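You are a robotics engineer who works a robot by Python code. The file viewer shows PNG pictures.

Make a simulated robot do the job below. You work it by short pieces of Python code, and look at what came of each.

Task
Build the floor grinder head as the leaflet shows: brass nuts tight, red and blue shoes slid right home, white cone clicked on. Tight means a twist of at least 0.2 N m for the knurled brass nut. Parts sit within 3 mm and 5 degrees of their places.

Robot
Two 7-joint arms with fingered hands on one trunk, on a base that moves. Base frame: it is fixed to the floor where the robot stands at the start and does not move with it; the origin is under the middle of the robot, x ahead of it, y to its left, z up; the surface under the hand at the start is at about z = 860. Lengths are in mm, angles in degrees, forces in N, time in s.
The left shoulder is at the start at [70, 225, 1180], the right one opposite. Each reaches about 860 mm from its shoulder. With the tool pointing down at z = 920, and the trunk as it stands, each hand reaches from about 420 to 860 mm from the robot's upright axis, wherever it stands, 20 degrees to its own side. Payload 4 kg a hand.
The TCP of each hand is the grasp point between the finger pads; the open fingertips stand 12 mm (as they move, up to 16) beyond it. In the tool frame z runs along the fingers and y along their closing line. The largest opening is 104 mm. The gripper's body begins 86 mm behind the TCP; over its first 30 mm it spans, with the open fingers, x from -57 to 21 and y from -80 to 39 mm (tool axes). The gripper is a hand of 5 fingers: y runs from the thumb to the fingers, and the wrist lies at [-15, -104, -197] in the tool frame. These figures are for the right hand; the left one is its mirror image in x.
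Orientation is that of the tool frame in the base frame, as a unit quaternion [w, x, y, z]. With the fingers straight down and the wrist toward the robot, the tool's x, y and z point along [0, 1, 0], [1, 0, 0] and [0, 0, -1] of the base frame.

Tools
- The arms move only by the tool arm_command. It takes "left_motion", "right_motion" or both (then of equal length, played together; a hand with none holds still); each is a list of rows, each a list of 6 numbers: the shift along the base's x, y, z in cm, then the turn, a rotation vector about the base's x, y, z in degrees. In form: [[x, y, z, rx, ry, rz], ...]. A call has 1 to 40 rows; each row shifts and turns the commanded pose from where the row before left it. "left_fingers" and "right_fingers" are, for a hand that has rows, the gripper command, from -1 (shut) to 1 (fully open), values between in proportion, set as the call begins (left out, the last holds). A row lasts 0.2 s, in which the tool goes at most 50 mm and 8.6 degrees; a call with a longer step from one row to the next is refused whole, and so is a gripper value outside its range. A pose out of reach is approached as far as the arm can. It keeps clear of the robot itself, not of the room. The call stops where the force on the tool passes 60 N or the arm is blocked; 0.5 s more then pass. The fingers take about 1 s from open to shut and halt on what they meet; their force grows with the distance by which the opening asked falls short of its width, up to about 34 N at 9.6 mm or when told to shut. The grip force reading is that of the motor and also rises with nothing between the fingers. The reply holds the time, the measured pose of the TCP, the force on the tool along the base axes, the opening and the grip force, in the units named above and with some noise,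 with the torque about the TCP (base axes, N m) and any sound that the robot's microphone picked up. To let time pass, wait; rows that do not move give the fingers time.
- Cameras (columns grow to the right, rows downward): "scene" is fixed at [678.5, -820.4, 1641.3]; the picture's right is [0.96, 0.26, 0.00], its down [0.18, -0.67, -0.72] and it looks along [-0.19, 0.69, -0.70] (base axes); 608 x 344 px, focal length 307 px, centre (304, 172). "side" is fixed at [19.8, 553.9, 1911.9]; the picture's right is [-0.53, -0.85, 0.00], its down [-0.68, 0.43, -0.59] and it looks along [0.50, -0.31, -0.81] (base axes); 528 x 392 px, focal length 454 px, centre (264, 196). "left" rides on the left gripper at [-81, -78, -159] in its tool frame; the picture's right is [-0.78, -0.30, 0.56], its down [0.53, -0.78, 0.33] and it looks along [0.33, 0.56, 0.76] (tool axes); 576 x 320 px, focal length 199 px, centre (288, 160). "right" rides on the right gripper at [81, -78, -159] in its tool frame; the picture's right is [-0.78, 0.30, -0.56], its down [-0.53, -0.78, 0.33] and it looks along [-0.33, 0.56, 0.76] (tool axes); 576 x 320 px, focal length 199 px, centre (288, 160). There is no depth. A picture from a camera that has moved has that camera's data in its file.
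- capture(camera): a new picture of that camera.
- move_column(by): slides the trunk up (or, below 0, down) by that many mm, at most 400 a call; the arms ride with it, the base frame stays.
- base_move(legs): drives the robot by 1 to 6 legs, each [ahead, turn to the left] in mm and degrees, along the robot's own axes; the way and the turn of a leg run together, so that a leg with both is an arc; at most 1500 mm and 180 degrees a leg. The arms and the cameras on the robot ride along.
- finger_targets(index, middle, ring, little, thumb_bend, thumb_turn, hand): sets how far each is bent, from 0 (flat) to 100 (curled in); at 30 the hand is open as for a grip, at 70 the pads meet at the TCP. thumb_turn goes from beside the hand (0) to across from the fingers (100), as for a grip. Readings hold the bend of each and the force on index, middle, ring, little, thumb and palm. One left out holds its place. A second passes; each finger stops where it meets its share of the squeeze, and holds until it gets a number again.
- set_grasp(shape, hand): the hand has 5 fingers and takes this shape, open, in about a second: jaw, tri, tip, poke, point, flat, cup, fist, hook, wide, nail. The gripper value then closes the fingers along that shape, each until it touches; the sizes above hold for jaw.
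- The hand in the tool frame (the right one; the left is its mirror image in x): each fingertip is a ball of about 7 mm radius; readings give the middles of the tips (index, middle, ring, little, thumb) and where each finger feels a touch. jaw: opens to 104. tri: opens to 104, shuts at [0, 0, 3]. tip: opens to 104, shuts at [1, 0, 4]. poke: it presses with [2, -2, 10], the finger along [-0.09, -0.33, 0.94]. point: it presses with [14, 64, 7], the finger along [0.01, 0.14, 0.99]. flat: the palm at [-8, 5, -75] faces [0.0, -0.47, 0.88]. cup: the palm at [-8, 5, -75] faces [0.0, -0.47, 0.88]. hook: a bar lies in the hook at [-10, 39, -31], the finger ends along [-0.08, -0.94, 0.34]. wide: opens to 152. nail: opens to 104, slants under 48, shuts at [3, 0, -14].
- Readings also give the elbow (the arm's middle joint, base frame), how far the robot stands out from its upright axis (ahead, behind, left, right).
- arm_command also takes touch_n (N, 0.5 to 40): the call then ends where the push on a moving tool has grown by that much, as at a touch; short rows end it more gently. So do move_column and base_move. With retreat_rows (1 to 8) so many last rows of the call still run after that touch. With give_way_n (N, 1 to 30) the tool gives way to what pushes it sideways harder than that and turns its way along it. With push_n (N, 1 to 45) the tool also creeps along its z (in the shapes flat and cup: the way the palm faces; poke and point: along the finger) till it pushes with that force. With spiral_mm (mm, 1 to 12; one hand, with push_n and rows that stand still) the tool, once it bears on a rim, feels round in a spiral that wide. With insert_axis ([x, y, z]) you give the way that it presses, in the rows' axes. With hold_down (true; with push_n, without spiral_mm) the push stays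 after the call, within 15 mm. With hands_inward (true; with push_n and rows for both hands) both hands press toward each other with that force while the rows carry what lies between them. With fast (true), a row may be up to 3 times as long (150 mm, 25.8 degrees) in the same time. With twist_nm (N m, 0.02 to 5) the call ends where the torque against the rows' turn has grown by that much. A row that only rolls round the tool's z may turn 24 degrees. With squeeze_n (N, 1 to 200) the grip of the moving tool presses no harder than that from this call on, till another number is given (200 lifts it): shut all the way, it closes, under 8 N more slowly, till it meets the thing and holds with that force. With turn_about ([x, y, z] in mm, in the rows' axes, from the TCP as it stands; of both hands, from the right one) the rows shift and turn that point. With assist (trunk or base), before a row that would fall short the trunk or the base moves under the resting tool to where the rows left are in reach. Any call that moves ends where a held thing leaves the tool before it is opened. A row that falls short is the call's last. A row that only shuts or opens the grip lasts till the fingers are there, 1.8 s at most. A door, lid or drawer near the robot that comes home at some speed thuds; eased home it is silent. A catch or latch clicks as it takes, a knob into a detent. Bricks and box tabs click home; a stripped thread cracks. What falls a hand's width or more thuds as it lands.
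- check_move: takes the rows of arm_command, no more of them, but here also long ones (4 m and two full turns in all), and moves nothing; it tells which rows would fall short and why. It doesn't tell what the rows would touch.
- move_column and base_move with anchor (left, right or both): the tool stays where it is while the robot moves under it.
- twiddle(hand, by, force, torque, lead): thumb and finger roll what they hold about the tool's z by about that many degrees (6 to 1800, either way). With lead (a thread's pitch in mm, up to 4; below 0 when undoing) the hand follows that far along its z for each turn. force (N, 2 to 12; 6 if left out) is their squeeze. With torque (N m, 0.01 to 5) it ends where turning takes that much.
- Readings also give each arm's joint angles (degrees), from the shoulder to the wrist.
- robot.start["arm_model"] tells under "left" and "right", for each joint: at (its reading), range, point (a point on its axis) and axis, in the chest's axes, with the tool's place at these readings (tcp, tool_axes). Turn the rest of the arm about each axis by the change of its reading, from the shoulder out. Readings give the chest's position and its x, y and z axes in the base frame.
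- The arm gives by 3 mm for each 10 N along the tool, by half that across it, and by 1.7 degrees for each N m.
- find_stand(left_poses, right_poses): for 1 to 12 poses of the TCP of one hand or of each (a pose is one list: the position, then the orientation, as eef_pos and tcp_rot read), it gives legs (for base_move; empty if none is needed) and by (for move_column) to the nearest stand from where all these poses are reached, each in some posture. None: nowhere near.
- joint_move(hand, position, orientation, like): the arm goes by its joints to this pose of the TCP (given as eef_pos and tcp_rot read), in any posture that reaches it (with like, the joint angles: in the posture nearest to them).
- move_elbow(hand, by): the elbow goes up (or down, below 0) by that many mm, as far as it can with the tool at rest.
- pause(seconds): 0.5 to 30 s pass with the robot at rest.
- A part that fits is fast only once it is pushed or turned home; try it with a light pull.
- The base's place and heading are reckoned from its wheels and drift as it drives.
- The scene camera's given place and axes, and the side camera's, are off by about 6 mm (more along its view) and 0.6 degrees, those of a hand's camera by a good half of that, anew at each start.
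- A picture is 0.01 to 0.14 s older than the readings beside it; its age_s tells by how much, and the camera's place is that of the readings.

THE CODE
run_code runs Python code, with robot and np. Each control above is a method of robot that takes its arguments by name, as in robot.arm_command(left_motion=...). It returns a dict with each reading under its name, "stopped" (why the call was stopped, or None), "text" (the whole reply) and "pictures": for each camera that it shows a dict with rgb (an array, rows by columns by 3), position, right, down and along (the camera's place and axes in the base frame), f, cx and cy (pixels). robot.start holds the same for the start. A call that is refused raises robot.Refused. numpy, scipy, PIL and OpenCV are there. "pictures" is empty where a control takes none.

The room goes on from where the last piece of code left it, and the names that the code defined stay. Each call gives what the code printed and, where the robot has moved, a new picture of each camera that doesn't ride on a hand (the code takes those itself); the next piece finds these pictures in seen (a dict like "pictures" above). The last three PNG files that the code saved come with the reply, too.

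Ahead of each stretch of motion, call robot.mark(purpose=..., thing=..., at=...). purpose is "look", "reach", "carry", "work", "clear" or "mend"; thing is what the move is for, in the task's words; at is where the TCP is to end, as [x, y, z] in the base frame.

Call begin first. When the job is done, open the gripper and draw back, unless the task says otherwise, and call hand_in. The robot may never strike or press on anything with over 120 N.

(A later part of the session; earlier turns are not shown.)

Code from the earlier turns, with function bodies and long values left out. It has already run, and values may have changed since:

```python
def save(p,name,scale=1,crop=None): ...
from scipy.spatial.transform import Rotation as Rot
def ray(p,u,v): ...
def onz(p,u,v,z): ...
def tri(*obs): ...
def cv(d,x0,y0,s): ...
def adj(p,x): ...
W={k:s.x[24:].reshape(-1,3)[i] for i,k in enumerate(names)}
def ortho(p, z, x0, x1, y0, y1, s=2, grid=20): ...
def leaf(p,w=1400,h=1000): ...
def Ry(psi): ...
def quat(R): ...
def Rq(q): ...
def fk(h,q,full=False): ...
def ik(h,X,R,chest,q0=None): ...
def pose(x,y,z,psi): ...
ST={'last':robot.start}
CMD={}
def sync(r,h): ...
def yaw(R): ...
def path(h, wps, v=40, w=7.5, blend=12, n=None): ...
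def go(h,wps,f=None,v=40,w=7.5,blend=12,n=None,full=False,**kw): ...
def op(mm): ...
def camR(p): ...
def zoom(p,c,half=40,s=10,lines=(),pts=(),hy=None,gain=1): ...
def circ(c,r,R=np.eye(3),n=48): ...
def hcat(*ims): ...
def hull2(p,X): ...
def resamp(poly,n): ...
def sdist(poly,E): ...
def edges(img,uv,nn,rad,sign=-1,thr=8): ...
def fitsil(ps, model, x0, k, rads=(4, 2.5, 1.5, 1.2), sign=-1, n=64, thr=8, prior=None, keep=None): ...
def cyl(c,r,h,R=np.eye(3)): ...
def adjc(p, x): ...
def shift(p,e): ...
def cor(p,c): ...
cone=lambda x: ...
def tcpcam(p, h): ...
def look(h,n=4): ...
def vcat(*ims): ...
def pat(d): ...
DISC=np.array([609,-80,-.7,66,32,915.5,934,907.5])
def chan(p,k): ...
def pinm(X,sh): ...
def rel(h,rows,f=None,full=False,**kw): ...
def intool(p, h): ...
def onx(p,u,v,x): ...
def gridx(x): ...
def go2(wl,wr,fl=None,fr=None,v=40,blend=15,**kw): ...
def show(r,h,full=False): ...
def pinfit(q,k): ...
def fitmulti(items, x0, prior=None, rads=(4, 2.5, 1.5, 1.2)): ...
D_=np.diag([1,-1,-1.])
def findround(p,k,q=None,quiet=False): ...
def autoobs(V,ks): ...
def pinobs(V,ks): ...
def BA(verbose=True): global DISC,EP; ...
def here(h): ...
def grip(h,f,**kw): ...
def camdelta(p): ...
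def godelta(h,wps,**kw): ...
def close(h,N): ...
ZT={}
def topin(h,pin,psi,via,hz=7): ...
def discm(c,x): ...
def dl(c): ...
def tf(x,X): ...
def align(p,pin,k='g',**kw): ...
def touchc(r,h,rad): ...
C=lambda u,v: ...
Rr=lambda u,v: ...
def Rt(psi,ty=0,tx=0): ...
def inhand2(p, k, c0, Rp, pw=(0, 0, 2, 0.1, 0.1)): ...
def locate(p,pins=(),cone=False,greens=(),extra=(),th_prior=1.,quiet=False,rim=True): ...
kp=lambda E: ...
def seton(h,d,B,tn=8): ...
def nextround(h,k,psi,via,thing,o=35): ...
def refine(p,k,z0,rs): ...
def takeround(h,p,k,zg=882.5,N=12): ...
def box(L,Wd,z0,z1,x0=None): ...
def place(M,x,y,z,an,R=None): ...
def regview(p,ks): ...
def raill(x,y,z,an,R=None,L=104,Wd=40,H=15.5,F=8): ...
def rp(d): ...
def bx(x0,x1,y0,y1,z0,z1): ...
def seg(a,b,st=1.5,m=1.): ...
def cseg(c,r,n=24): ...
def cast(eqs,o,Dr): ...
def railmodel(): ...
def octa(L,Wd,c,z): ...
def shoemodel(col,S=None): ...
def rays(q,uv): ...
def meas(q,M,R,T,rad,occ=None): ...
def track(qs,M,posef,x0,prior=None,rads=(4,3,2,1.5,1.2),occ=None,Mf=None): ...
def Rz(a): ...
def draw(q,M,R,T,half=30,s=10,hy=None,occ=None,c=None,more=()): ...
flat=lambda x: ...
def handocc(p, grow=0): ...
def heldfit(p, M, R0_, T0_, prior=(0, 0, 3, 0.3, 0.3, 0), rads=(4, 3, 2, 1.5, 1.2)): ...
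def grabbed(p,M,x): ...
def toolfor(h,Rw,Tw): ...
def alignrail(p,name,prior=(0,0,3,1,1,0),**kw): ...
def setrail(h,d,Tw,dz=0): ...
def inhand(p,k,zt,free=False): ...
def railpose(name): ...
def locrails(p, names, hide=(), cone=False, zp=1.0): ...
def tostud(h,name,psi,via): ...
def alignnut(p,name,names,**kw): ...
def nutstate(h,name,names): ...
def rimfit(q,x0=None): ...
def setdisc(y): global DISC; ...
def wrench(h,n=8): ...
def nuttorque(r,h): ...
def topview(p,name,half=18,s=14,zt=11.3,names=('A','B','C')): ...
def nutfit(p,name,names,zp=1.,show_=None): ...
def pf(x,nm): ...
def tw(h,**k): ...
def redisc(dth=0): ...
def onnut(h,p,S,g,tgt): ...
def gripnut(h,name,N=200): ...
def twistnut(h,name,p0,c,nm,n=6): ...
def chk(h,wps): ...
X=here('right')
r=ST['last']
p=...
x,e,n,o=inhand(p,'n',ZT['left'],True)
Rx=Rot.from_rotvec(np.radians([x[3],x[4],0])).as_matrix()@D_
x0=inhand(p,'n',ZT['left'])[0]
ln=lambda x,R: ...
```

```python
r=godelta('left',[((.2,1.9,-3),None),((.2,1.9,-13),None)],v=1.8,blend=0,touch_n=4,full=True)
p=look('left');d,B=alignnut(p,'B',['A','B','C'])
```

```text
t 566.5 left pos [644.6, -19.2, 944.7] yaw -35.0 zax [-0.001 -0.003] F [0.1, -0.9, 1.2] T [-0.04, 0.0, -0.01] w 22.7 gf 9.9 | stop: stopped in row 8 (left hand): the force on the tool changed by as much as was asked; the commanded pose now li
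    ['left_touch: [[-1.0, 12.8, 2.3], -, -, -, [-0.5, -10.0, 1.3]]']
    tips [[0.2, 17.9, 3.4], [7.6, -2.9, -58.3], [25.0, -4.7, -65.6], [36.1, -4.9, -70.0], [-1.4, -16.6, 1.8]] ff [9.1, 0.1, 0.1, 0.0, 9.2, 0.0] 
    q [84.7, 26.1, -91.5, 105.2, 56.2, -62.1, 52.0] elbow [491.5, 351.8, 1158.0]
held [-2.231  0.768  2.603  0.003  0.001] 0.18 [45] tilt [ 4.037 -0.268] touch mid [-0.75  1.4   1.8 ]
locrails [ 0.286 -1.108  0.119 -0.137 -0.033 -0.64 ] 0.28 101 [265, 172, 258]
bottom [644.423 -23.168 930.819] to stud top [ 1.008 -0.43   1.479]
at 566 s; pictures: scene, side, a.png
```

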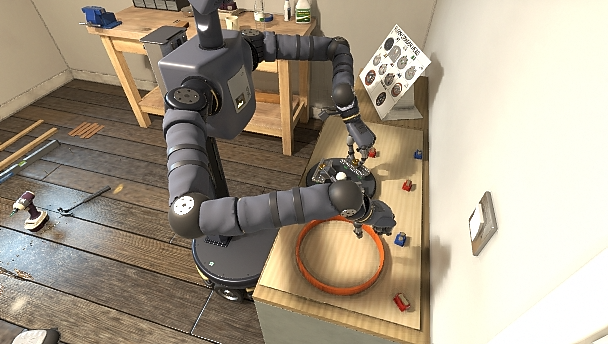

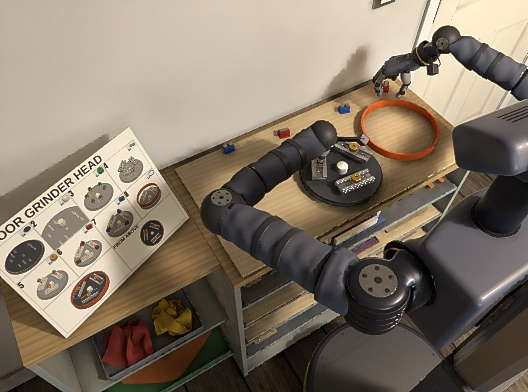

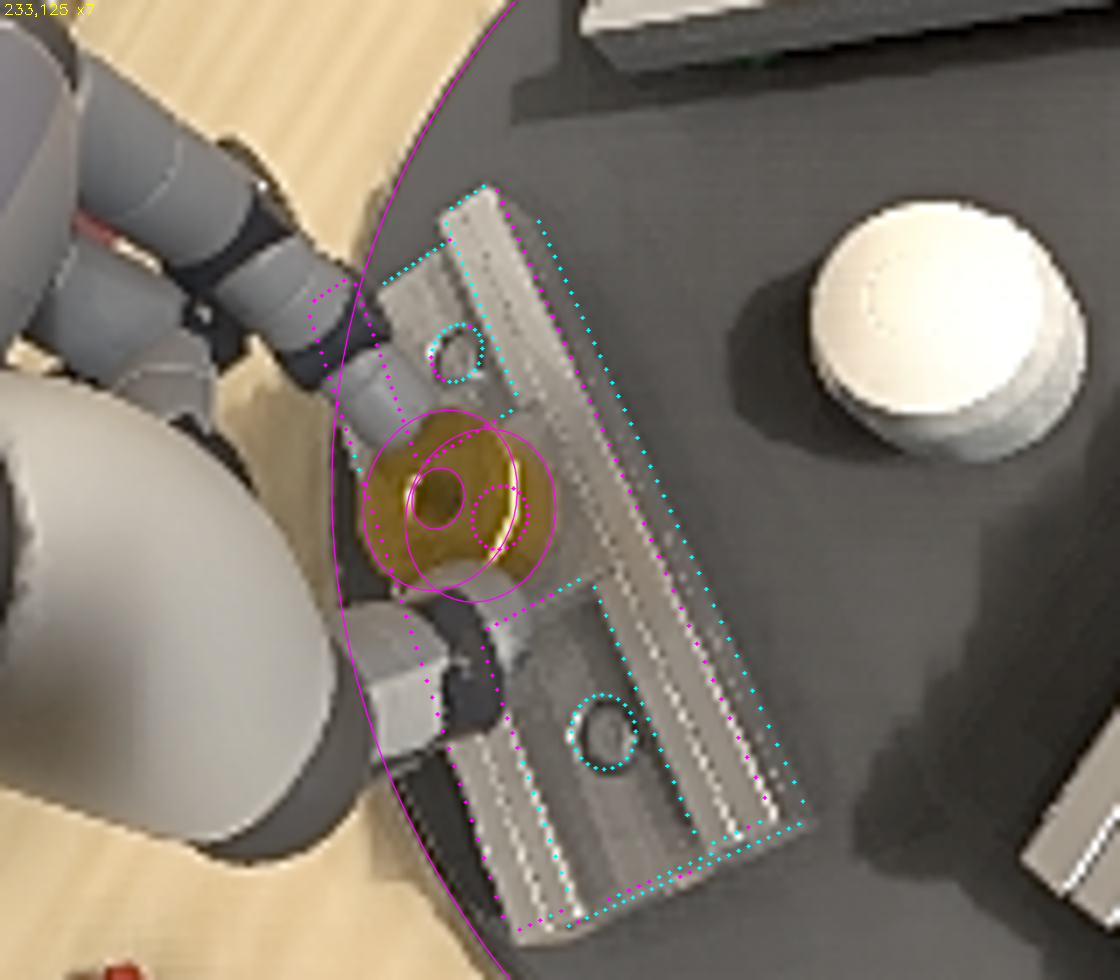

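```python
r=rel('left',[[.1,-.1,-.8]]*4,touch_n=4.5,full=True)
p=look('left');d,B=alignnut(p,'B',['A','B','C'])
if np.linalg.norm(d[:2])<1.6 and d[2]>1:
    robot.mark(purpose='work',thing='brass nut',at=[645.,-20.,936.])
    r=tw('left',by=720,lead=2.2)
    p=look('left');y,q,S,g=nutfit(p,'B',['A','B','C'])
    save(zoom(q,S+[0,0,10],40,10,lines=[circ(S+[0,0,g],12.4),circ(S+[0,0,g+11],12.4)],gain=1.4),'a.png')
```

```text
t 568.0 left pos [644.6, -19.2, 944.6] yaw -35.0 zax [-0.001 -0.003] F [0.2, -0.7, 1.8] T [-0.02, -0.02, -0.01] w 22.7 gf 9.9 | stop: stopped in row 4 (left hand): the force on the tool changed by as much as was asked; the commanded pose now li
    ['left_touch: [[-1.1, 12.8, 3.4], -, -, -, [-1.1, -10.6, 2.8]]']
    tips [[0.2, 17.9, 3.4], [7.6, -2.9, -58.3], [25.0, -4.7, -65.6], [36.1, -4.9, -70.0], [-1.4, -16.6, 1.8]] ff [9.6, 0.1, 0.0, 0.0, 9.2, 0.0] 
    q [84.6, 26.1, -91.4, 105.2, 56.2, -62.1, 51.9] elbow [490.4, 354.4, 1156.8]
held [-2.283  0.944  2.602  0.003  0.001] 0.22 [44] tilt [ 3.88  -0.131] touch mid [-1.1  1.1  3.1]
locrails [ 0.244 -1.109  0.096 -0.146 -0.031 -0.673] 0.28 101 [265, 172, 258]
bottom [644.575 -23.211 930.671] to stud top [ 0.847 -0.407  1.595]
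t 609.9 left pos [645.5, -18.4, 940.1] yaw -35.0 zax [-0.001 -0.003] F [0.0, 0.8, 0.0] T [0.01, 0.01, -0.03] w 31.1 gf 0.0 | stop: 
    ['fingers rolled: 721.0', 'strokes: 21']
    tips [[0.0, 21.2, 4.4], [7.7, -2.3, -50.4], [25.6, -5.6, -58.8], [37.2, -6.4, -64.7], [-0.9, -21.3, 2.9]] ff [0.0, 0.0, 0.0, 0.0, 0.0, 0.0] 
    q [84.1, 26.2, -91.6, 105.0, 55.7, -61.8, 51.9] elbow [492.5, 353.3, 1152.3]
locrails [-1.533 -0.311 -0.067 -0.086 -0.03  -0.636] 0.27 97 [265, 167, 255]
gap 3.21 (0.25, [52]) nut top in tool [-3.301  1.822  1.854]
at 610 s; pictures: scene, side, a.png
```

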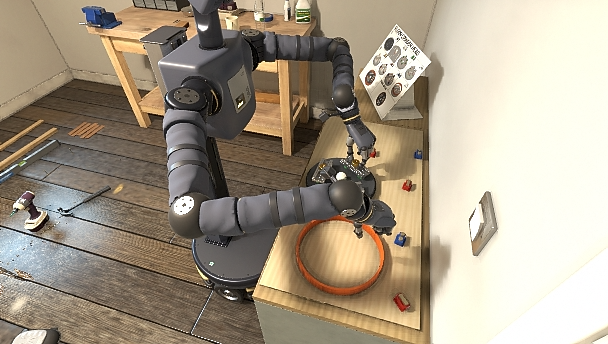

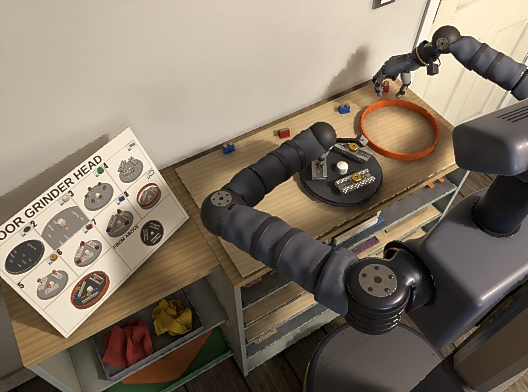

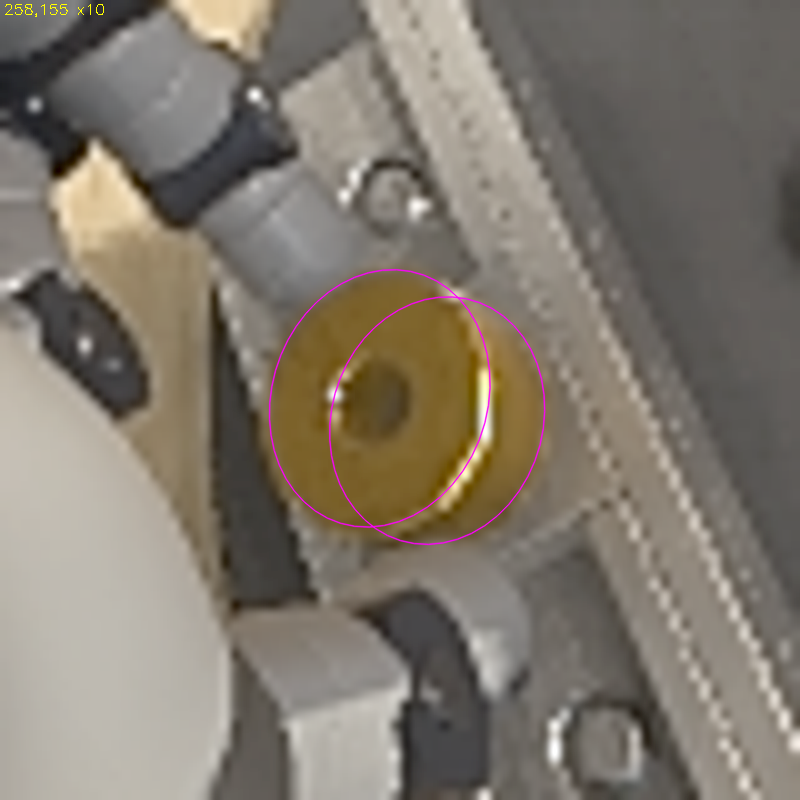

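```python
r=rel('left',[[.6,-1.6,-.6]])
r=tw('left',by=900,lead=1.4)
p=look('left',6);y,q,S,g=nutfit(p,'B',['A','B','C'])
save(hcat(zoom(q,S+[0,0,10],36,7,lines=[circ(S+[0,0,g],12.4),circ(S+[0,0,g+11],12.4)],gain=1.4),topview(p,'B')),'a.png')
```

```text
t 610.5 left pos [646.8, -20.0, 938.3] yaw -35.0 zax [-0.001 -0.003] F [-0.6, -0.1, 0.0] T [-0.03, 0.0, -0.01] w 29.3 gf 0.2 | stop: 
t 677.9 left pos [650.7, -40.2, 937.6] yaw -120.1 zax [ 0.02  -0.024] F [2.2, -0.1, 1.2] T [0.01, 0.01, -0.03] w 0.1 gf 17.2 | stop: the grip shut on nothing
    ['left_mean force: [2.49, -4.67, -0.43]', 'left_touch: [-, -, -, -, [-2.0, -4.8, 1.0]]', 'fingers rolled: 863.0', 'strokes: 22']
    tips [[-0.7, 6.1, 4.9], [9.4, -3.9, -47.5], [25.0, -7.6, -55.4], [35.9, -8.5, -61.5], [4.2, -5.2, 3.0]] ff [0.0, 0.1, 0.1, 0.0, 3.3, 0.0] 
    q [73.9, 11.8, -71.1, 66.7, 103.9, -82.3, -70.0] elbow [503.6, 274.7, 1102.3]
locrails [-2.982 -0.992 -0.121 -0.614 -0.051  0.039] 0.3 81 [269, 157, 136]
gap 1.69 (0.38, [50]) nut top in tool [-15.403  -9.624   1.098]
locrails [-2.982 -0.992 -0.121 -0.614 -0.051  0.039] 0.3 81 [269, 157, 136]
at 678 s; pictures: scene, side, a.png
```

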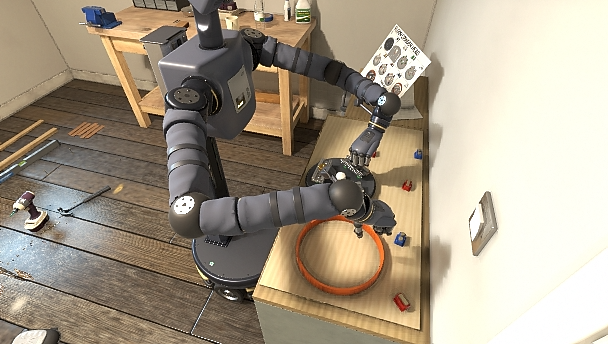

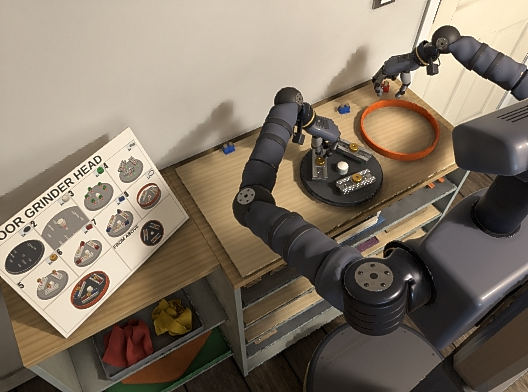

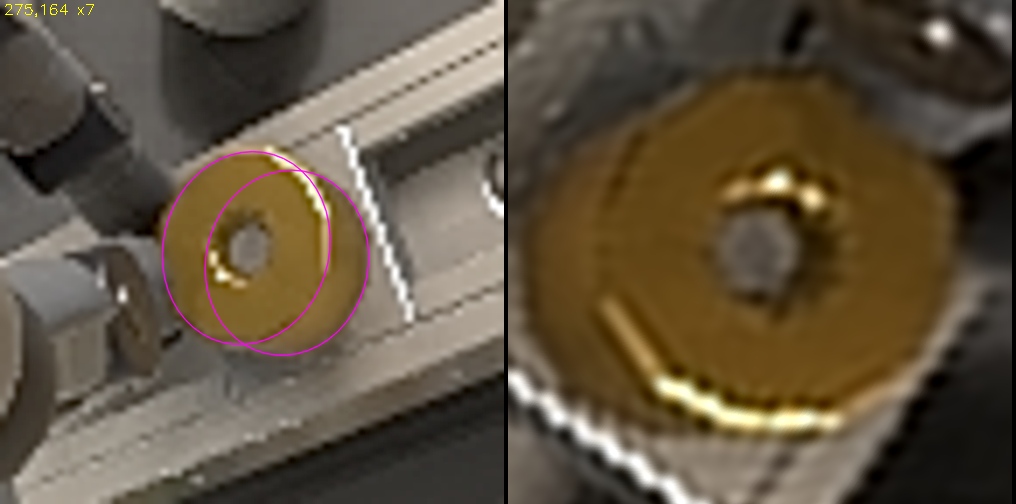

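```python
redisc(-.3)
an=-30+DISC[2]+6;Rg=Rt(an,0,-3.5);Xn=W['Ps1']-Ry(an)@[-1.5,-1.5,0]+np.array([.5,1.2,0])
robot.mark(purpose='reach',thing='brass nut',at=[float(Xn[0]),float(Xn[1]),936.])
X=here('left')
r=go('left',[((X[0],X[1]-2,953),None),((Xn[0],Xn[1],955),Rg)],v=25,blend=3)
r=robot.set_grasp(shape='tri',hand='left');ST['last']=r;sync(r,'left')
r=go('left',[((Xn[0],Xn[1],945),Rg)],f=op(36),n=5,full=True)
p=look('left');y,q,S,g=nutfit(p,'B',['A','B','C']);print(camdelta(p))
save(zoom(q,S+[0,0,10],50,8,lines=[circ(S+[0,0,g],12.4),circ(S+[0,0,g+11],12.4)],gain=1.5),'b.png')
```

```text
(array([605.216, -76.981]), 0.16, [84]) (array([605.372, -77.249]), 0.17, [124])
[605.323 -77.164  -5.039]
t 681.1 left pos [644.8, -21.7, 954.5] yaw -28.9 zax [ 0.061 -0.036] F [1.0, 0.0, 0.6] T [0.02, -0.01, 0.0] w 0.1 gf 9.8 | stop: 
t 683.7 left pos [646.1, -20.2, 945.2] yaw -29.1 zax [ 0.048 -0.023] F [0.8, -0.2, 0.5] T [-0.01, 0.04, 0.05] w 35.9 gf 0.2 | stop: 
    tips [[-9.0, 24.9, 4.1], [9.9, 26.2, 4.4], [24.7, -7.6, -55.9], [36.3, -8.0, -61.9], [0.1, -26.5, 3.5]] ff [0.0, 0.1, 0.0, 0.0, 0.0, 0.1] 
    q [70.9, 24.7, -76.6, 107.9, 43.7, -74.3, 52.3] elbow [481.3, 344.2, 1089.3]
locrails [-0.36  -0.178  0.236 -0.055 -0.044 -0.084] 0.27 71 [272, 164, 284]
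gap -0.12 (0.34, [54]) nut top in tool [-3.779 -1.625 10.428]
[0.403 0.305 0.204]
at 684 s; pictures: scene, side, b.png
```

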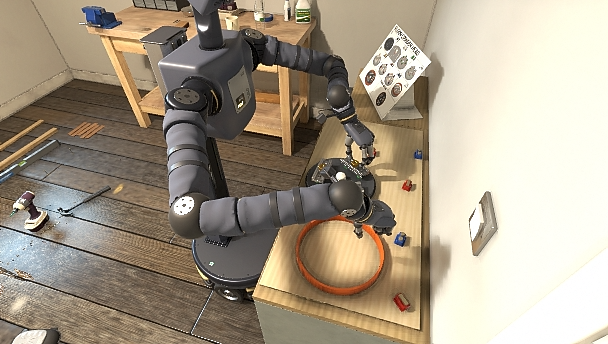

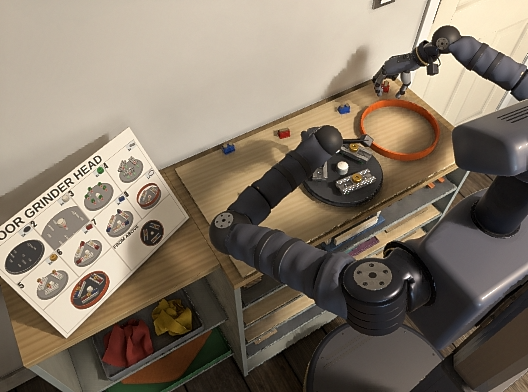

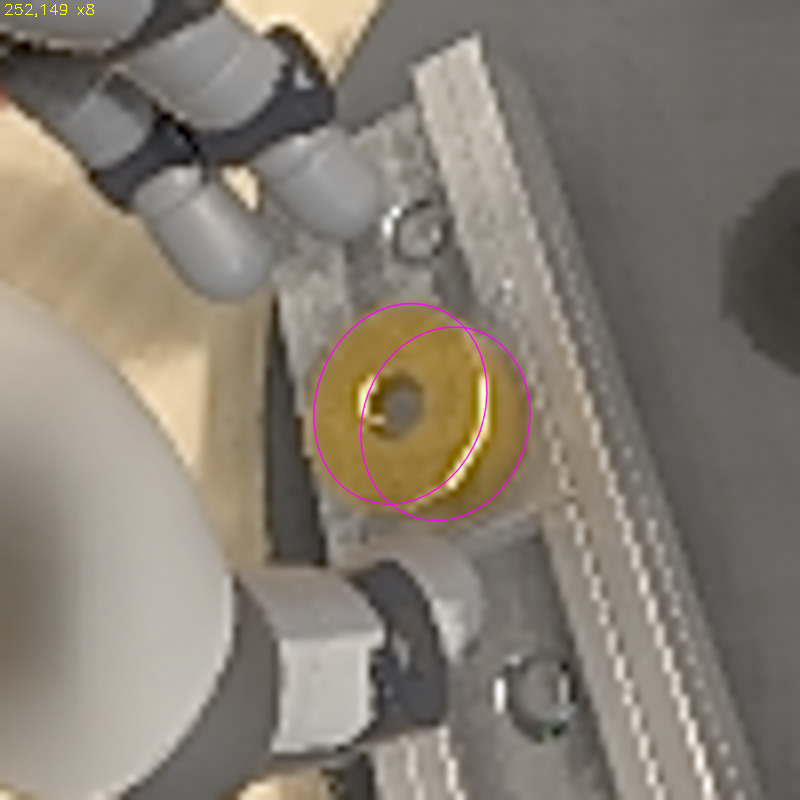

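```python
robot.mark(purpose='work',thing='brass nut',at=[644.,-22.,935.7])
r=onnut('left',p,S,g,[-1.5,-1.3,1.0])
p=look('left');y,q,S,g=nutfit(p,'B',['A','B','C'])
T,R=tcpcam(p,'left');c=R.T@(S+[0,0,11]-T);print(c)
if abs(c[0]+1.5)<2.2 and abs(c[1]+1.3)<2.5 and c[2]<2:
    ok,p0,c=gripnut('left','B');print(ok,c)
```

```text
t 684.8 left pos [645.0, -21.6, 935.7] yaw -29.2 zax [ 0.047 -0.025] F [-0.1, 0.7, -0.2] T [0.02, 0.01, -0.02] w 35.7 gf 0.0 | stop: 
    tips [[-9.0, 24.9, 4.1], [8.6, 25.1, 4.2], [24.7, -7.6, -55.9], [36.3, -8.0, -61.9], [0.1, -26.5, 3.5]] ff [0.1, 0.1, 0.0, 0.0, 0.0, 0.0] 
    q [70.0, 24.6, -77.2, 107.8, 42.5, -73.8, 52.7] elbow [476.9, 346.6, 1085.5]
locrails [-0.931  1.679 -0.64   0.042 -0.009 -0.076] 0.25 65 [269, 120, 276]
gap -0.38 (0.36, [59]) nut top in tool [-1.738 -0.452  2.48 ]
[-1.738 -0.431  2.103]
at 685 s; pictures: scene, side
```

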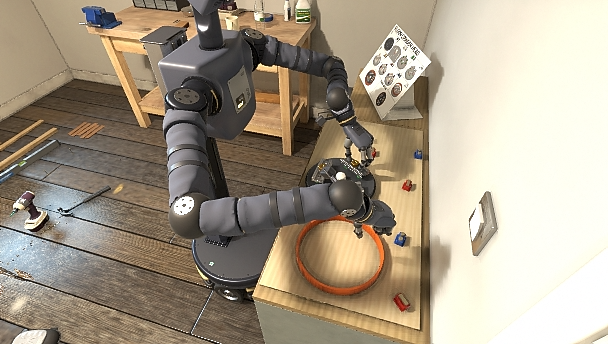

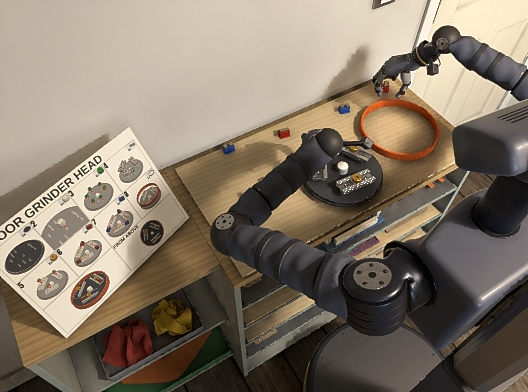

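```python
r=rel('left',[[0,0,-1.0]])
ok,p0,c=gripnut('left','B');print(ok,c)
if ok: p1=twistnut('left','B',p0,[c[0]+1.5,c[1]],.3)
```

```text
t 685.4 left pos [644.6, -22.0, 934.4] yaw -29.1 zax [ 0.047 -0.028] F [1.2, -0.2, 1.1] T [0.01, -0.08, 0.03] w 35.5 gf 0.0 | stop: 
t 686.9 left pos [645.1, -22.8, 935.0] yaw -29.1 zax [ 0.048 -0.027] F [1.2, -0.4, 2.7] T [-0.01, -0.06, -0.03] w 16.6 gf 17.0 | stop: 
    ['left_mean force: [-0.27, 0.0, 1.33]', 'left_touch: [-, [11.3, 8.2, 9.0], -, -, [-2.4, -16.3, 2.8]]']
    tips [[-8.0, 12.8, 3.3], [9.0, 9.6, 4.0], [25.3, -7.0, -55.0], [37.5, -7.7, -61.8], [0.7, -19.4, 3.6]] ff [0.1, 3.3, 0.0, 0.0, 0.2, 0.1] 
    q [70.0, 24.5, -77.2, 107.6, 42.3, -73.8, 52.6] elbow [474.0, 346.2, 1082.0]
t 687.5 left pos [646.5, -18.7, 934.6] yaw -28.8 zax [ 0.052 -0.025] F [1.2, 6.2, 2.3] T [-0.06, -0.12, 0.07] w 8.6 gf 34.0 | stop: 
    ['left_mean force: [1.2, 2.25, 2.01]', 'left_touch: [[-12.1, 9.0, 4.8], [4.7, 0.9, 8.6], -, -, [1.8, -11.2, 1.9]]']
    tips [[-12.4, 9.8, 2.7], [8.9, 3.7, 0.5], [24.9, -7.1, -60.2], [36.7, -7.7, -65.8], [2.2, -13.0, 0.9]] ff [23.4, 14.2, 0.0, 0.1, 27.7, 0.0] 
    q [69.9, 24.8, -77.2, 107.7, 42.1, -73.7, 52.7] elbow [478.2, 345.6, 1081.2]
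locrails [ 1.147  0.024 -0.392 -0.274  0.044 -0.176] 0.32 58 [271, 149, 277]
gap 0.32 (0.37, [38]) nut top in tool [-5.046 -0.363  0.919]
False [-5.046 -0.363  0.919]
at 687 s; pictures: scene, side
```

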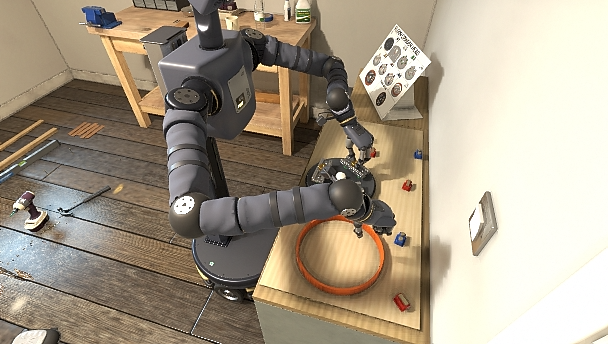

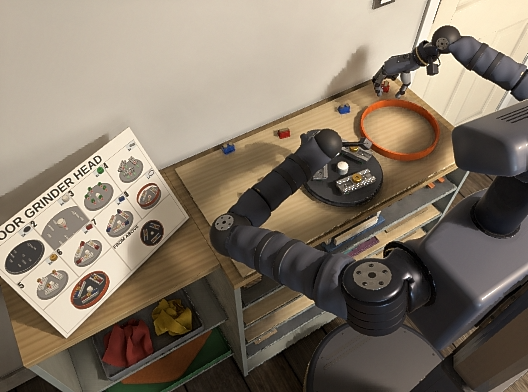

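```python
p=look('left',4);y,q,S,g=nutfit(p,'B',['A','B','C'])
save(hcat(zoom(p0,(297,195),36,8,gain=1.3),zoom(p,(297,195),36,8,gain=1.3)),'a.png')
```

```text
locrails [ 1.151  0.018 -0.399 -0.271  0.035 -0.173] 0.32 58 [271, 149, 277]
gap 0.32 (0.36, [38]) nut top in tool [-5.051 -0.362  0.917]
at 687 s; pictures: a.png
```

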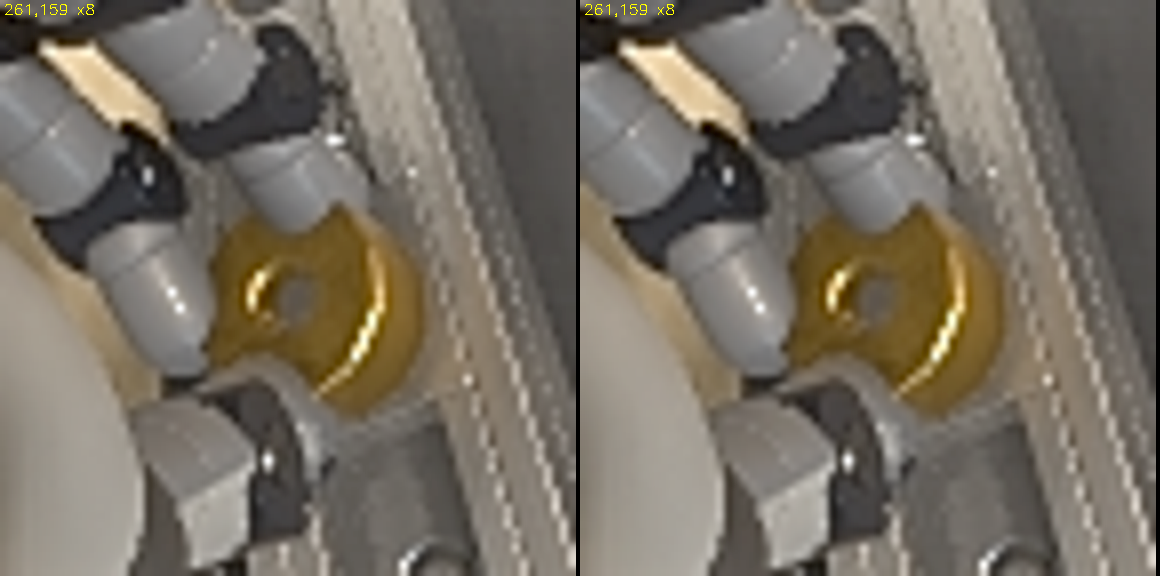

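```python
R=CMD['left'][1];o=R@[-4,-.8,0];ex=-.35*R[:,0]
r=rel('left',[[ex[0],ex[1],0,0,0,-2.5]]+[[ex[0],ex[1],0,0,0,-4.5]]*6,twist_nm=.27,turn_about=[float(o[0]),float(o[1]),0.],full=True);nuttorque(r,'left')
p1=look('left',6);nutfit(p1,'B',['A','B','C']);save(hcat(topview(p0,'B'),topview(p1,'B')),'a.png')
```

```text
t 689.4 left pos [655.5, -24.1, 936.8] yaw -58.2 zax [ 0.044 -0.052] F [18.2, -0.6, 5.2] T [0.04, -0.06, 0.11] w 0.1 gf 34.4 | stop: 
    ['left_touch: [[-8.1, 3.0, 3.3], -, -, -, -]']
    tips [[-8.1, 3.8, 3.9], [9.0, -0.9, 1.3], [24.8, -4.1, -66.0], [36.9, -5.1, -70.9], [1.8, 1.3, -2.3]] ff [15.9, 0.1, 0.0, 0.0, 0.1, 0.1] 
    q [72.3, 28.1, -77.2, 99.7, 66.2, -56.7, 12.9] elbow [469.7, 363.0, 1096.4]
torque about nut -0.020 touch [[-8.1, 3.0, 3.3]]
locrails [-0.82  -1.689  0.804  0.059  0.072 -0.36 ] 0.31 102 [256, 188, 239]
gap -1.3 (0.39, [47]) nut top in tool [-11.882  -6.094   2.546]
locrails [ 1.147  0.024 -0.392 -0.274  0.044 -0.176] 0.32 58 [271, 149, 277]
locrails [-0.82  -1.689  0.804  0.059  0.072 -0.36 ] 0.31 102 [256, 188, 239]
at 689 s; pictures: scene, side, a.png
```

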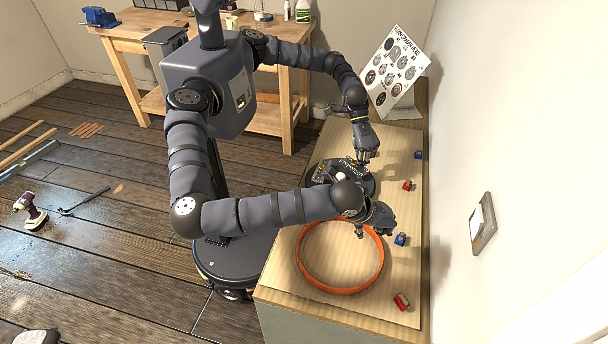

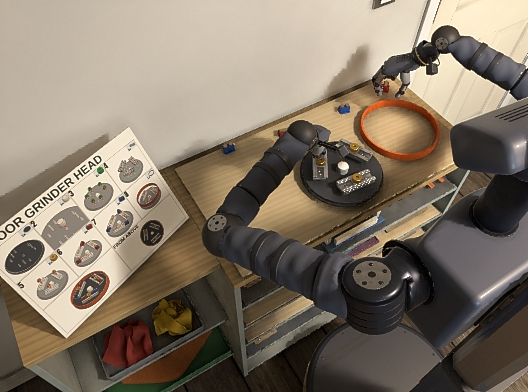

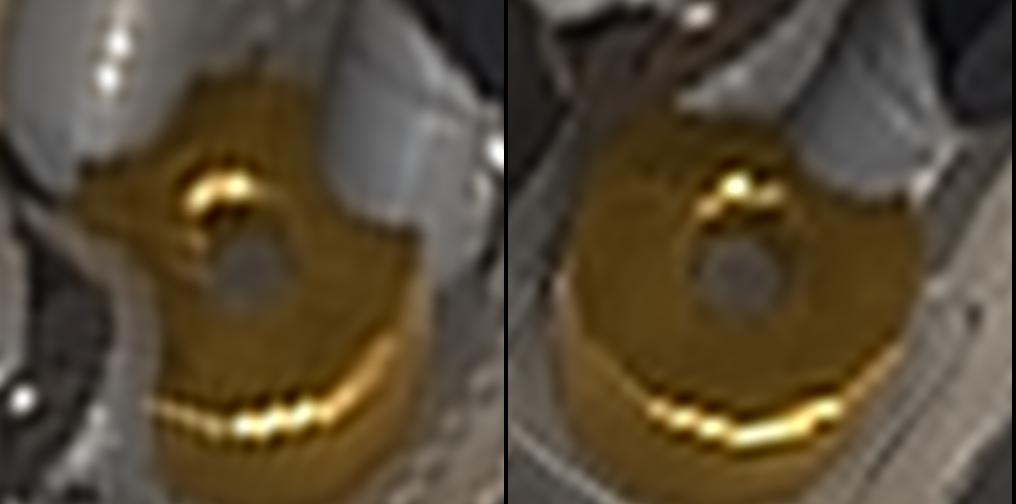

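```python
robot.mark(purpose='mend',thing='brass nut',at=[644.,-22.,935.5])
r=rel('left',[[1,0,5],[1,0,6],[0,0,4]],f=op(12),squeeze_n=12)
redisc(-.3)
an=-30+DISC[2]+6;Rg=Rt(an,0,-3.5);Xn=W['Ps1']-Ry(an)@[1,-1.5,0]+np.array([.5,1.2,0])
r=go('left',[((Xn[0],Xn[1],953),Rg),((Xn[0],Xn[1],945),Rg)],f=op(36),v=12,blend=2,full=True)
p=look('left');y,q,S,g=nutfit(p,'B',['A','B','C']);print(camdelta(p))
save(zoom(q,S+[0,0,10],50,8,lines=[circ(S+[0,0,g],12.4),circ(S+[0,0,g+11],12.4)],gain=1.5),'b.png')
```

```text
t 690.5 left pos [646.3, -25.5, 950.4] yaw -58.8 zax [ 0.029 -0.05 ] F [-0.6, 1.0, 0.0] T [0.04, 0.0, -0.02] w 13.9 gf 0.0 | stop: 
(array([604.657, -77.36 ]), 0.14, [93]) (array([604.779, -78.099]), 0.15, [124])
[604.735 -77.833  -5.339]
t 692.2 left pos [644.7, -23.9, 943.8] yaw -29.1 zax [ 0.052 -0.025] F [0.6, -0.3, -0.3] T [0.01, -0.05, 0.05] w 35.1 gf 0.0 | stop: 
    tips [[-9.3, 25.0, 3.2], [7.8, 25.2, 3.8], [24.7, -6.5, -55.4], [36.1, -8.5, -61.9], [-0.3, -25.7, 3.5]] ff [0.1, 0.0, 0.0, 0.1, 0.1, 0.0] 
    q [72.2, 24.4, -78.3, 107.9, 43.7, -73.8, 53.8] elbow [480.3, 344.4, 1094.0]
locrails [-0.393  1.162  0.784  0.206  0.13   0.302] 0.3 70 [272, 160, 285]
gap 0.41 (0.29, [50]) nut top in tool [-0.634 -2.805  9.372]
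[ 0.115 -0.685 -1.419]
at 692 s; pictures: scene, side, b.png
```

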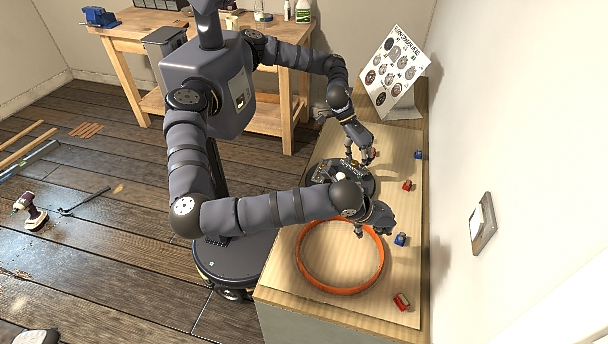

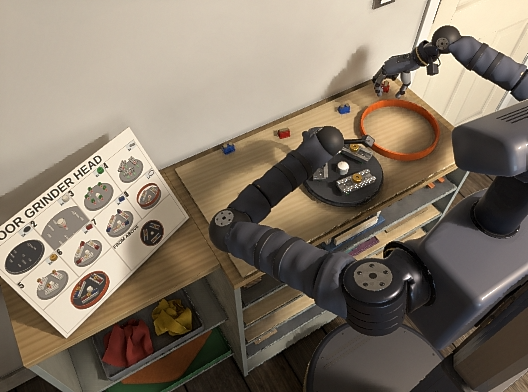

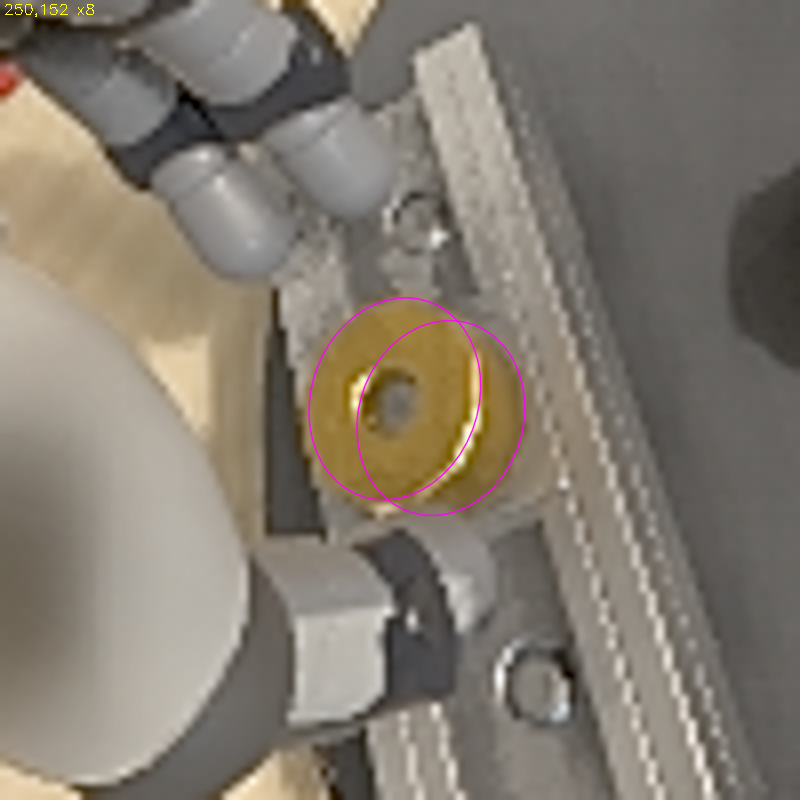

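```python
robot.mark(purpose='work',thing='brass nut',at=[643.,-24.,935.5])
r=onnut('left',p,S,g,[1.0,-1.0,.9])
p=look('left');y,q,S,g=nutfit(p,'B',['A','B','C'])
T,R=tcpcam(p,'left');c=R.T@(S+[0,0,11]-T);print(c)
if abs(c[0]-.8)<1.5 and abs(c[1]+1.3)<2.5 and c[2]<2.3:
    ok,p0,c=gripnut('left','B',28);print(ok,c);save(zoom(p0,(297,195),36,8,gain=1.3),'a.png')
```

```text
t 693.4 left pos [642.8, -25.8, 936.1] yaw -29.1 zax [ 0.05  -0.026] F [0.7, -1.0, 0.2] T [-0.01, -0.02, 0.0] w 35.1 gf 0.0 | stop: 
    tips [[-9.3, 25.0, 3.2], [7.8, 25.2, 3.8], [24.7, -6.5, -55.4], [36.1, -8.5, -61.9], [-0.3, -25.7, 3.5]] ff [0.1, 0.0, 0.1, 0.0, 0.0, 0.1] 
    q [71.4, 24.3, -78.8, 107.9, 42.7, -73.3, 54.1] elbow [478.5, 341.6, 1087.3]
locrails [-0.61  -0.996 -0.739 -0.066 -0.018  0.044] 0.3 66 [268, 106, 276]
gap 0.05 (0.22, [54]) nut top in tool [ 0.6   -1.091  2.406]
[ 0.6   -1.094  2.452]
at 693 s; pictures: scene, side
```

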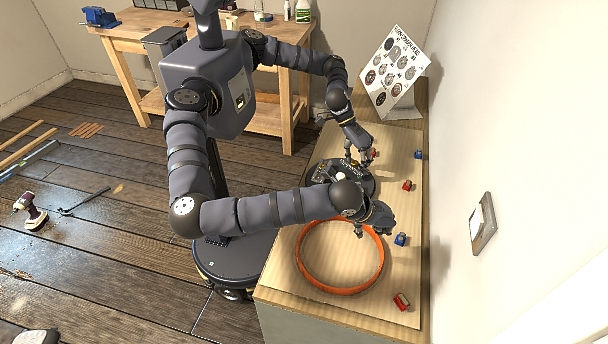

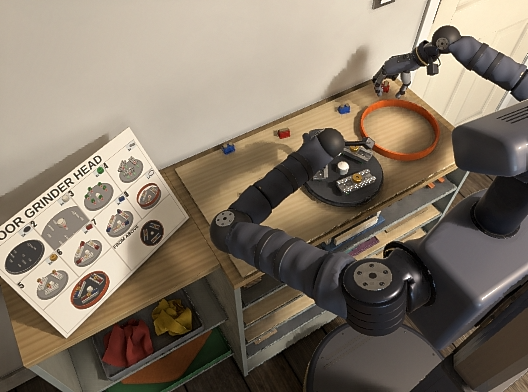

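```python
r=rel('left',[[0,0,-1.0]])
ok,p0,c=gripnut('left','B',28);print(ok,c);save(zoom(p0,(297,195),36,8,gain=1.3),'a.png')
```

```text
t 693.8 left pos [643.9, -25.7, 936.4] yaw -29.1 zax [ 0.05  -0.026] F [0.4, -0.1, 0.7] T [0.0, 0.01, -0.01] w 35.1 gf 0.0 | stop: 
t 695.3 left pos [643.4, -25.5, 936.8] yaw -29.2 zax [ 0.056 -0.028] F [1.7, -1.1, 4.1] T [-0.06, -0.04, 0.01] w 19.5 gf 19.3 | stop: 
    ['left_mean force: [0.3, -0.22, 1.71]', 'left_touch: [[-9.8, 9.2, 10.7], -, -, -, -]']
    tips [[-10.0, 10.4, 4.2], [9.3, 14.1, 4.5], [24.7, -6.5, -55.4], [36.1, -8.5, -61.9], [-0.2, -24.3, 3.3]] ff [4.6, 0.0, 0.1, 0.0, 0.1, 0.0] 
    q [71.3, 24.3, -78.8, 107.8, 42.5, -73.2, 54.1] elbow [479.8, 345.3, 1087.4]
t 695.9 left pos [642.7, -26.4, 935.8] yaw -29.0 zax [ 0.053 -0.022] F [-0.4, -2.5, 1.9] T [-0.01, 0.01, -0.04] w 14.7 gf 27.8 | stop: 
    ['left_mean force: [0.01, -1.38, 2.24]', 'left_touch: [[-6.2, 8.5, 3.3], [10.3, 7.9, 2.9], -, -, [1.9, -15.4, 3.4]]']
    tips [[-7.3, 11.5, 4.3], [12.2, 10.2, 2.9], [24.9, -7.1, -60.6], [35.9, -6.6, -65.9], [-0.6, -20.0, 1.5]] ff [15.8, 12.3, 0.0, 0.1, 22.4, 0.1] 
    q [71.3, 24.2, -78.8, 107.9, 42.6, -73.3, 54.2] elbow [478.8, 343.0, 1087.8]
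locrails [-1.69  -0.996  0.663 -0.051  0.037  0.105] 0.29 66 [269, 116, 280]
gap 0.05 (0.32, [46]) nut top in tool [ 2.047 -1.277  1.147]
True [ 2.047 -1.277  1.147]
at 696 s; pictures: scene, side, a.png
```

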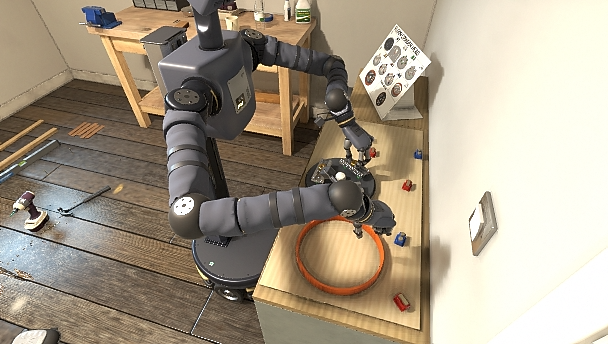

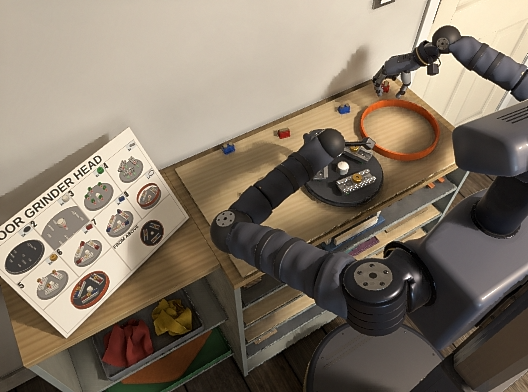

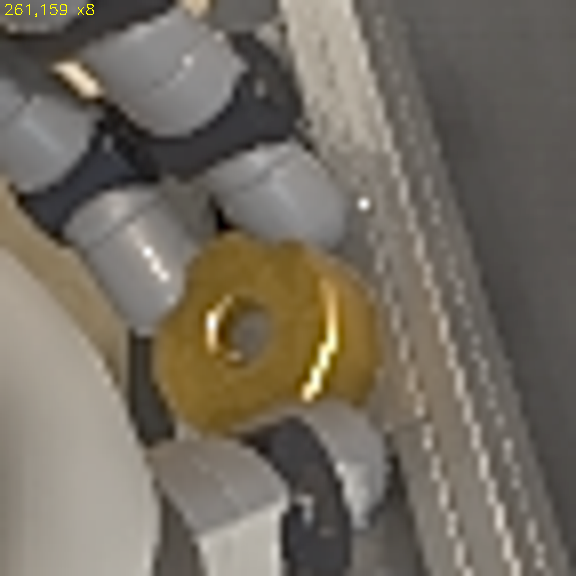

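```python
R=CMD['left'][1];o=R@[2,-2.2,0]
r=rel('left',[[0,0,0,0,0,-2.5]]+[[0,0,0,0,0,-4.5]]*5,twist_nm=.31,turn_about=[float(o[0]),float(o[1]),0.],full=True);nuttorque(r,'left')
p1=look('left',6);nutfit(p1,'B',['A','B','C']);save(hcat(topview(p0,'B'),topview(p1,'B')),'a.png')
```

```text
t 698.5 left pos [641.8, -25.3, 936.6] yaw -53.8 zax [ 0.043 -0.049] F [1.9, 0.7, 3.6] T [-0.07, -0.06, 0.12] w 11.4 gf 27.8 | stop: 
    ['left_touch: [[-6.6, 9.6, 5.9], [8.1, 6.4, 6.3], -, -, [-1.1, -13.7, 3.0]]']
    tips [[-8.5, 11.8, 4.8], [12.1, 10.0, 2.9], [24.7, -5.2, -66.5], [36.4, -5.9, -70.4], [-1.2, -18.5, 2.6]] ff [21.7, 23.7, 0.0, 0.0, 25.7, 0.1] 
    q [72.9, 28.6, -79.1, 103.4, 61.1, -57.6, 22.5] elbow [472.9, 368.0, 1099.4]
torque about nut 0.118 touch [[-6.6, 9.6, 5.9], [8.1, 6.4, 6.3], [-1.1, -13.7, 3.0]]
locrails [-0.097 -1.145  0.512 -0.03   0.094 -0.164] 0.28 96 [272, 139, 236]
gap -0.49 (0.52, [45]) nut top in tool [1.085 0.338 2.632]
locrails [-1.69  -0.996  0.663 -0.051  0.037  0.105] 0.29 66 [269, 116, 280]
locrails [-0.097 -1.145  0.512 -0.03   0.094 -0.164] 0.28 96 [272, 139, 236]
at 699 s; pictures: scene, side, a.png
```

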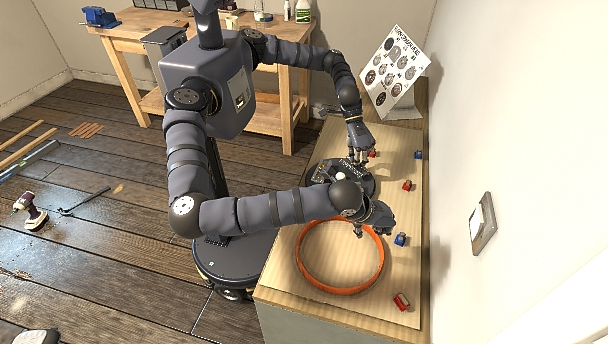

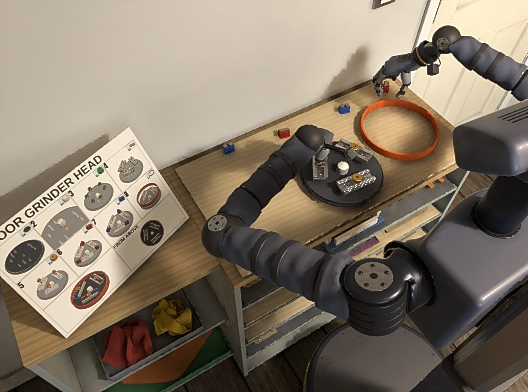

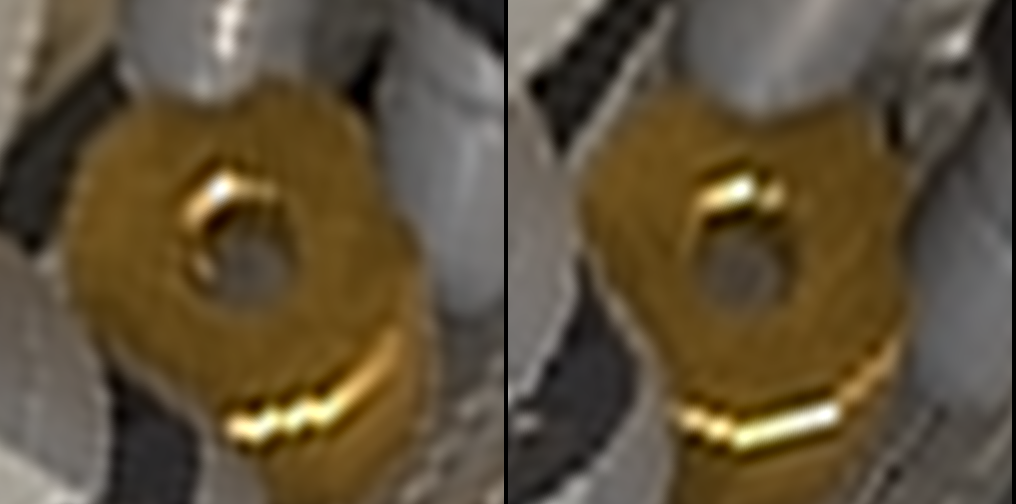

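```python
R=CMD['left'][1];o=R@[1.3,-1,0]
r=rel('left',[[0,0,-.1,0,0,-2.5]]+[[0,0,-.1,0,0,-4.2]]*3,twist_nm=.2,turn_about=[float(o[0]),float(o[1]),0.],full=True);nuttorque(r,'left')
p2=look('left',6);nutfit(p2,'B',['A','B','C']);save(hcat(topview(p1,'B'),topview(p2,'B')),'a.png')
```

```text
t 699.8 left pos [643.9, -31.5, 938.7] yaw -69.1 zax [ 0.028 -0.062] F [8.8, -13.9, 5.1] T [-0.04, -0.01, 0.11] w 0.2 gf 28.4 | stop: 
    ['left_touch: [[-6.4, 0.2, 3.9], -, -, -, -]']
    tips [[-10.1, 3.0, 4.3], [9.0, 7.1, 5.0], [25.7, -4.5, -65.9], [36.8, -6.4, -70.5], [9.8, 5.1, -5.8]] ff [14.2, 0.1, 0.0, 0.0, 0.0, 0.0] 
    q [73.4, 27.8, -78.1, 97.2, 77.2, -54.6, -2.4] elbow [477.9, 364.4, 1102.8]
torque about nut 0.006 touch [[-6.4, 0.2, 3.9]]
locrails [-0.903 -0.367  1.105  0.369  0.192  0.36 ] 0.29 101 [253, 140, 240]
gap -1.7 (0.31, [52]) nut top in tool [ 0.54  -7.82   4.109]
locrails [-0.097 -1.145  0.512 -0.03   0.094 -0.164] 0.28 96 [272, 139, 236]
locrails [-0.903 -0.367  1.105  0.369  0.192  0.36 ] 0.29 101 [253, 140, 240]
at 700 s; pictures: scene, side, a.png
```

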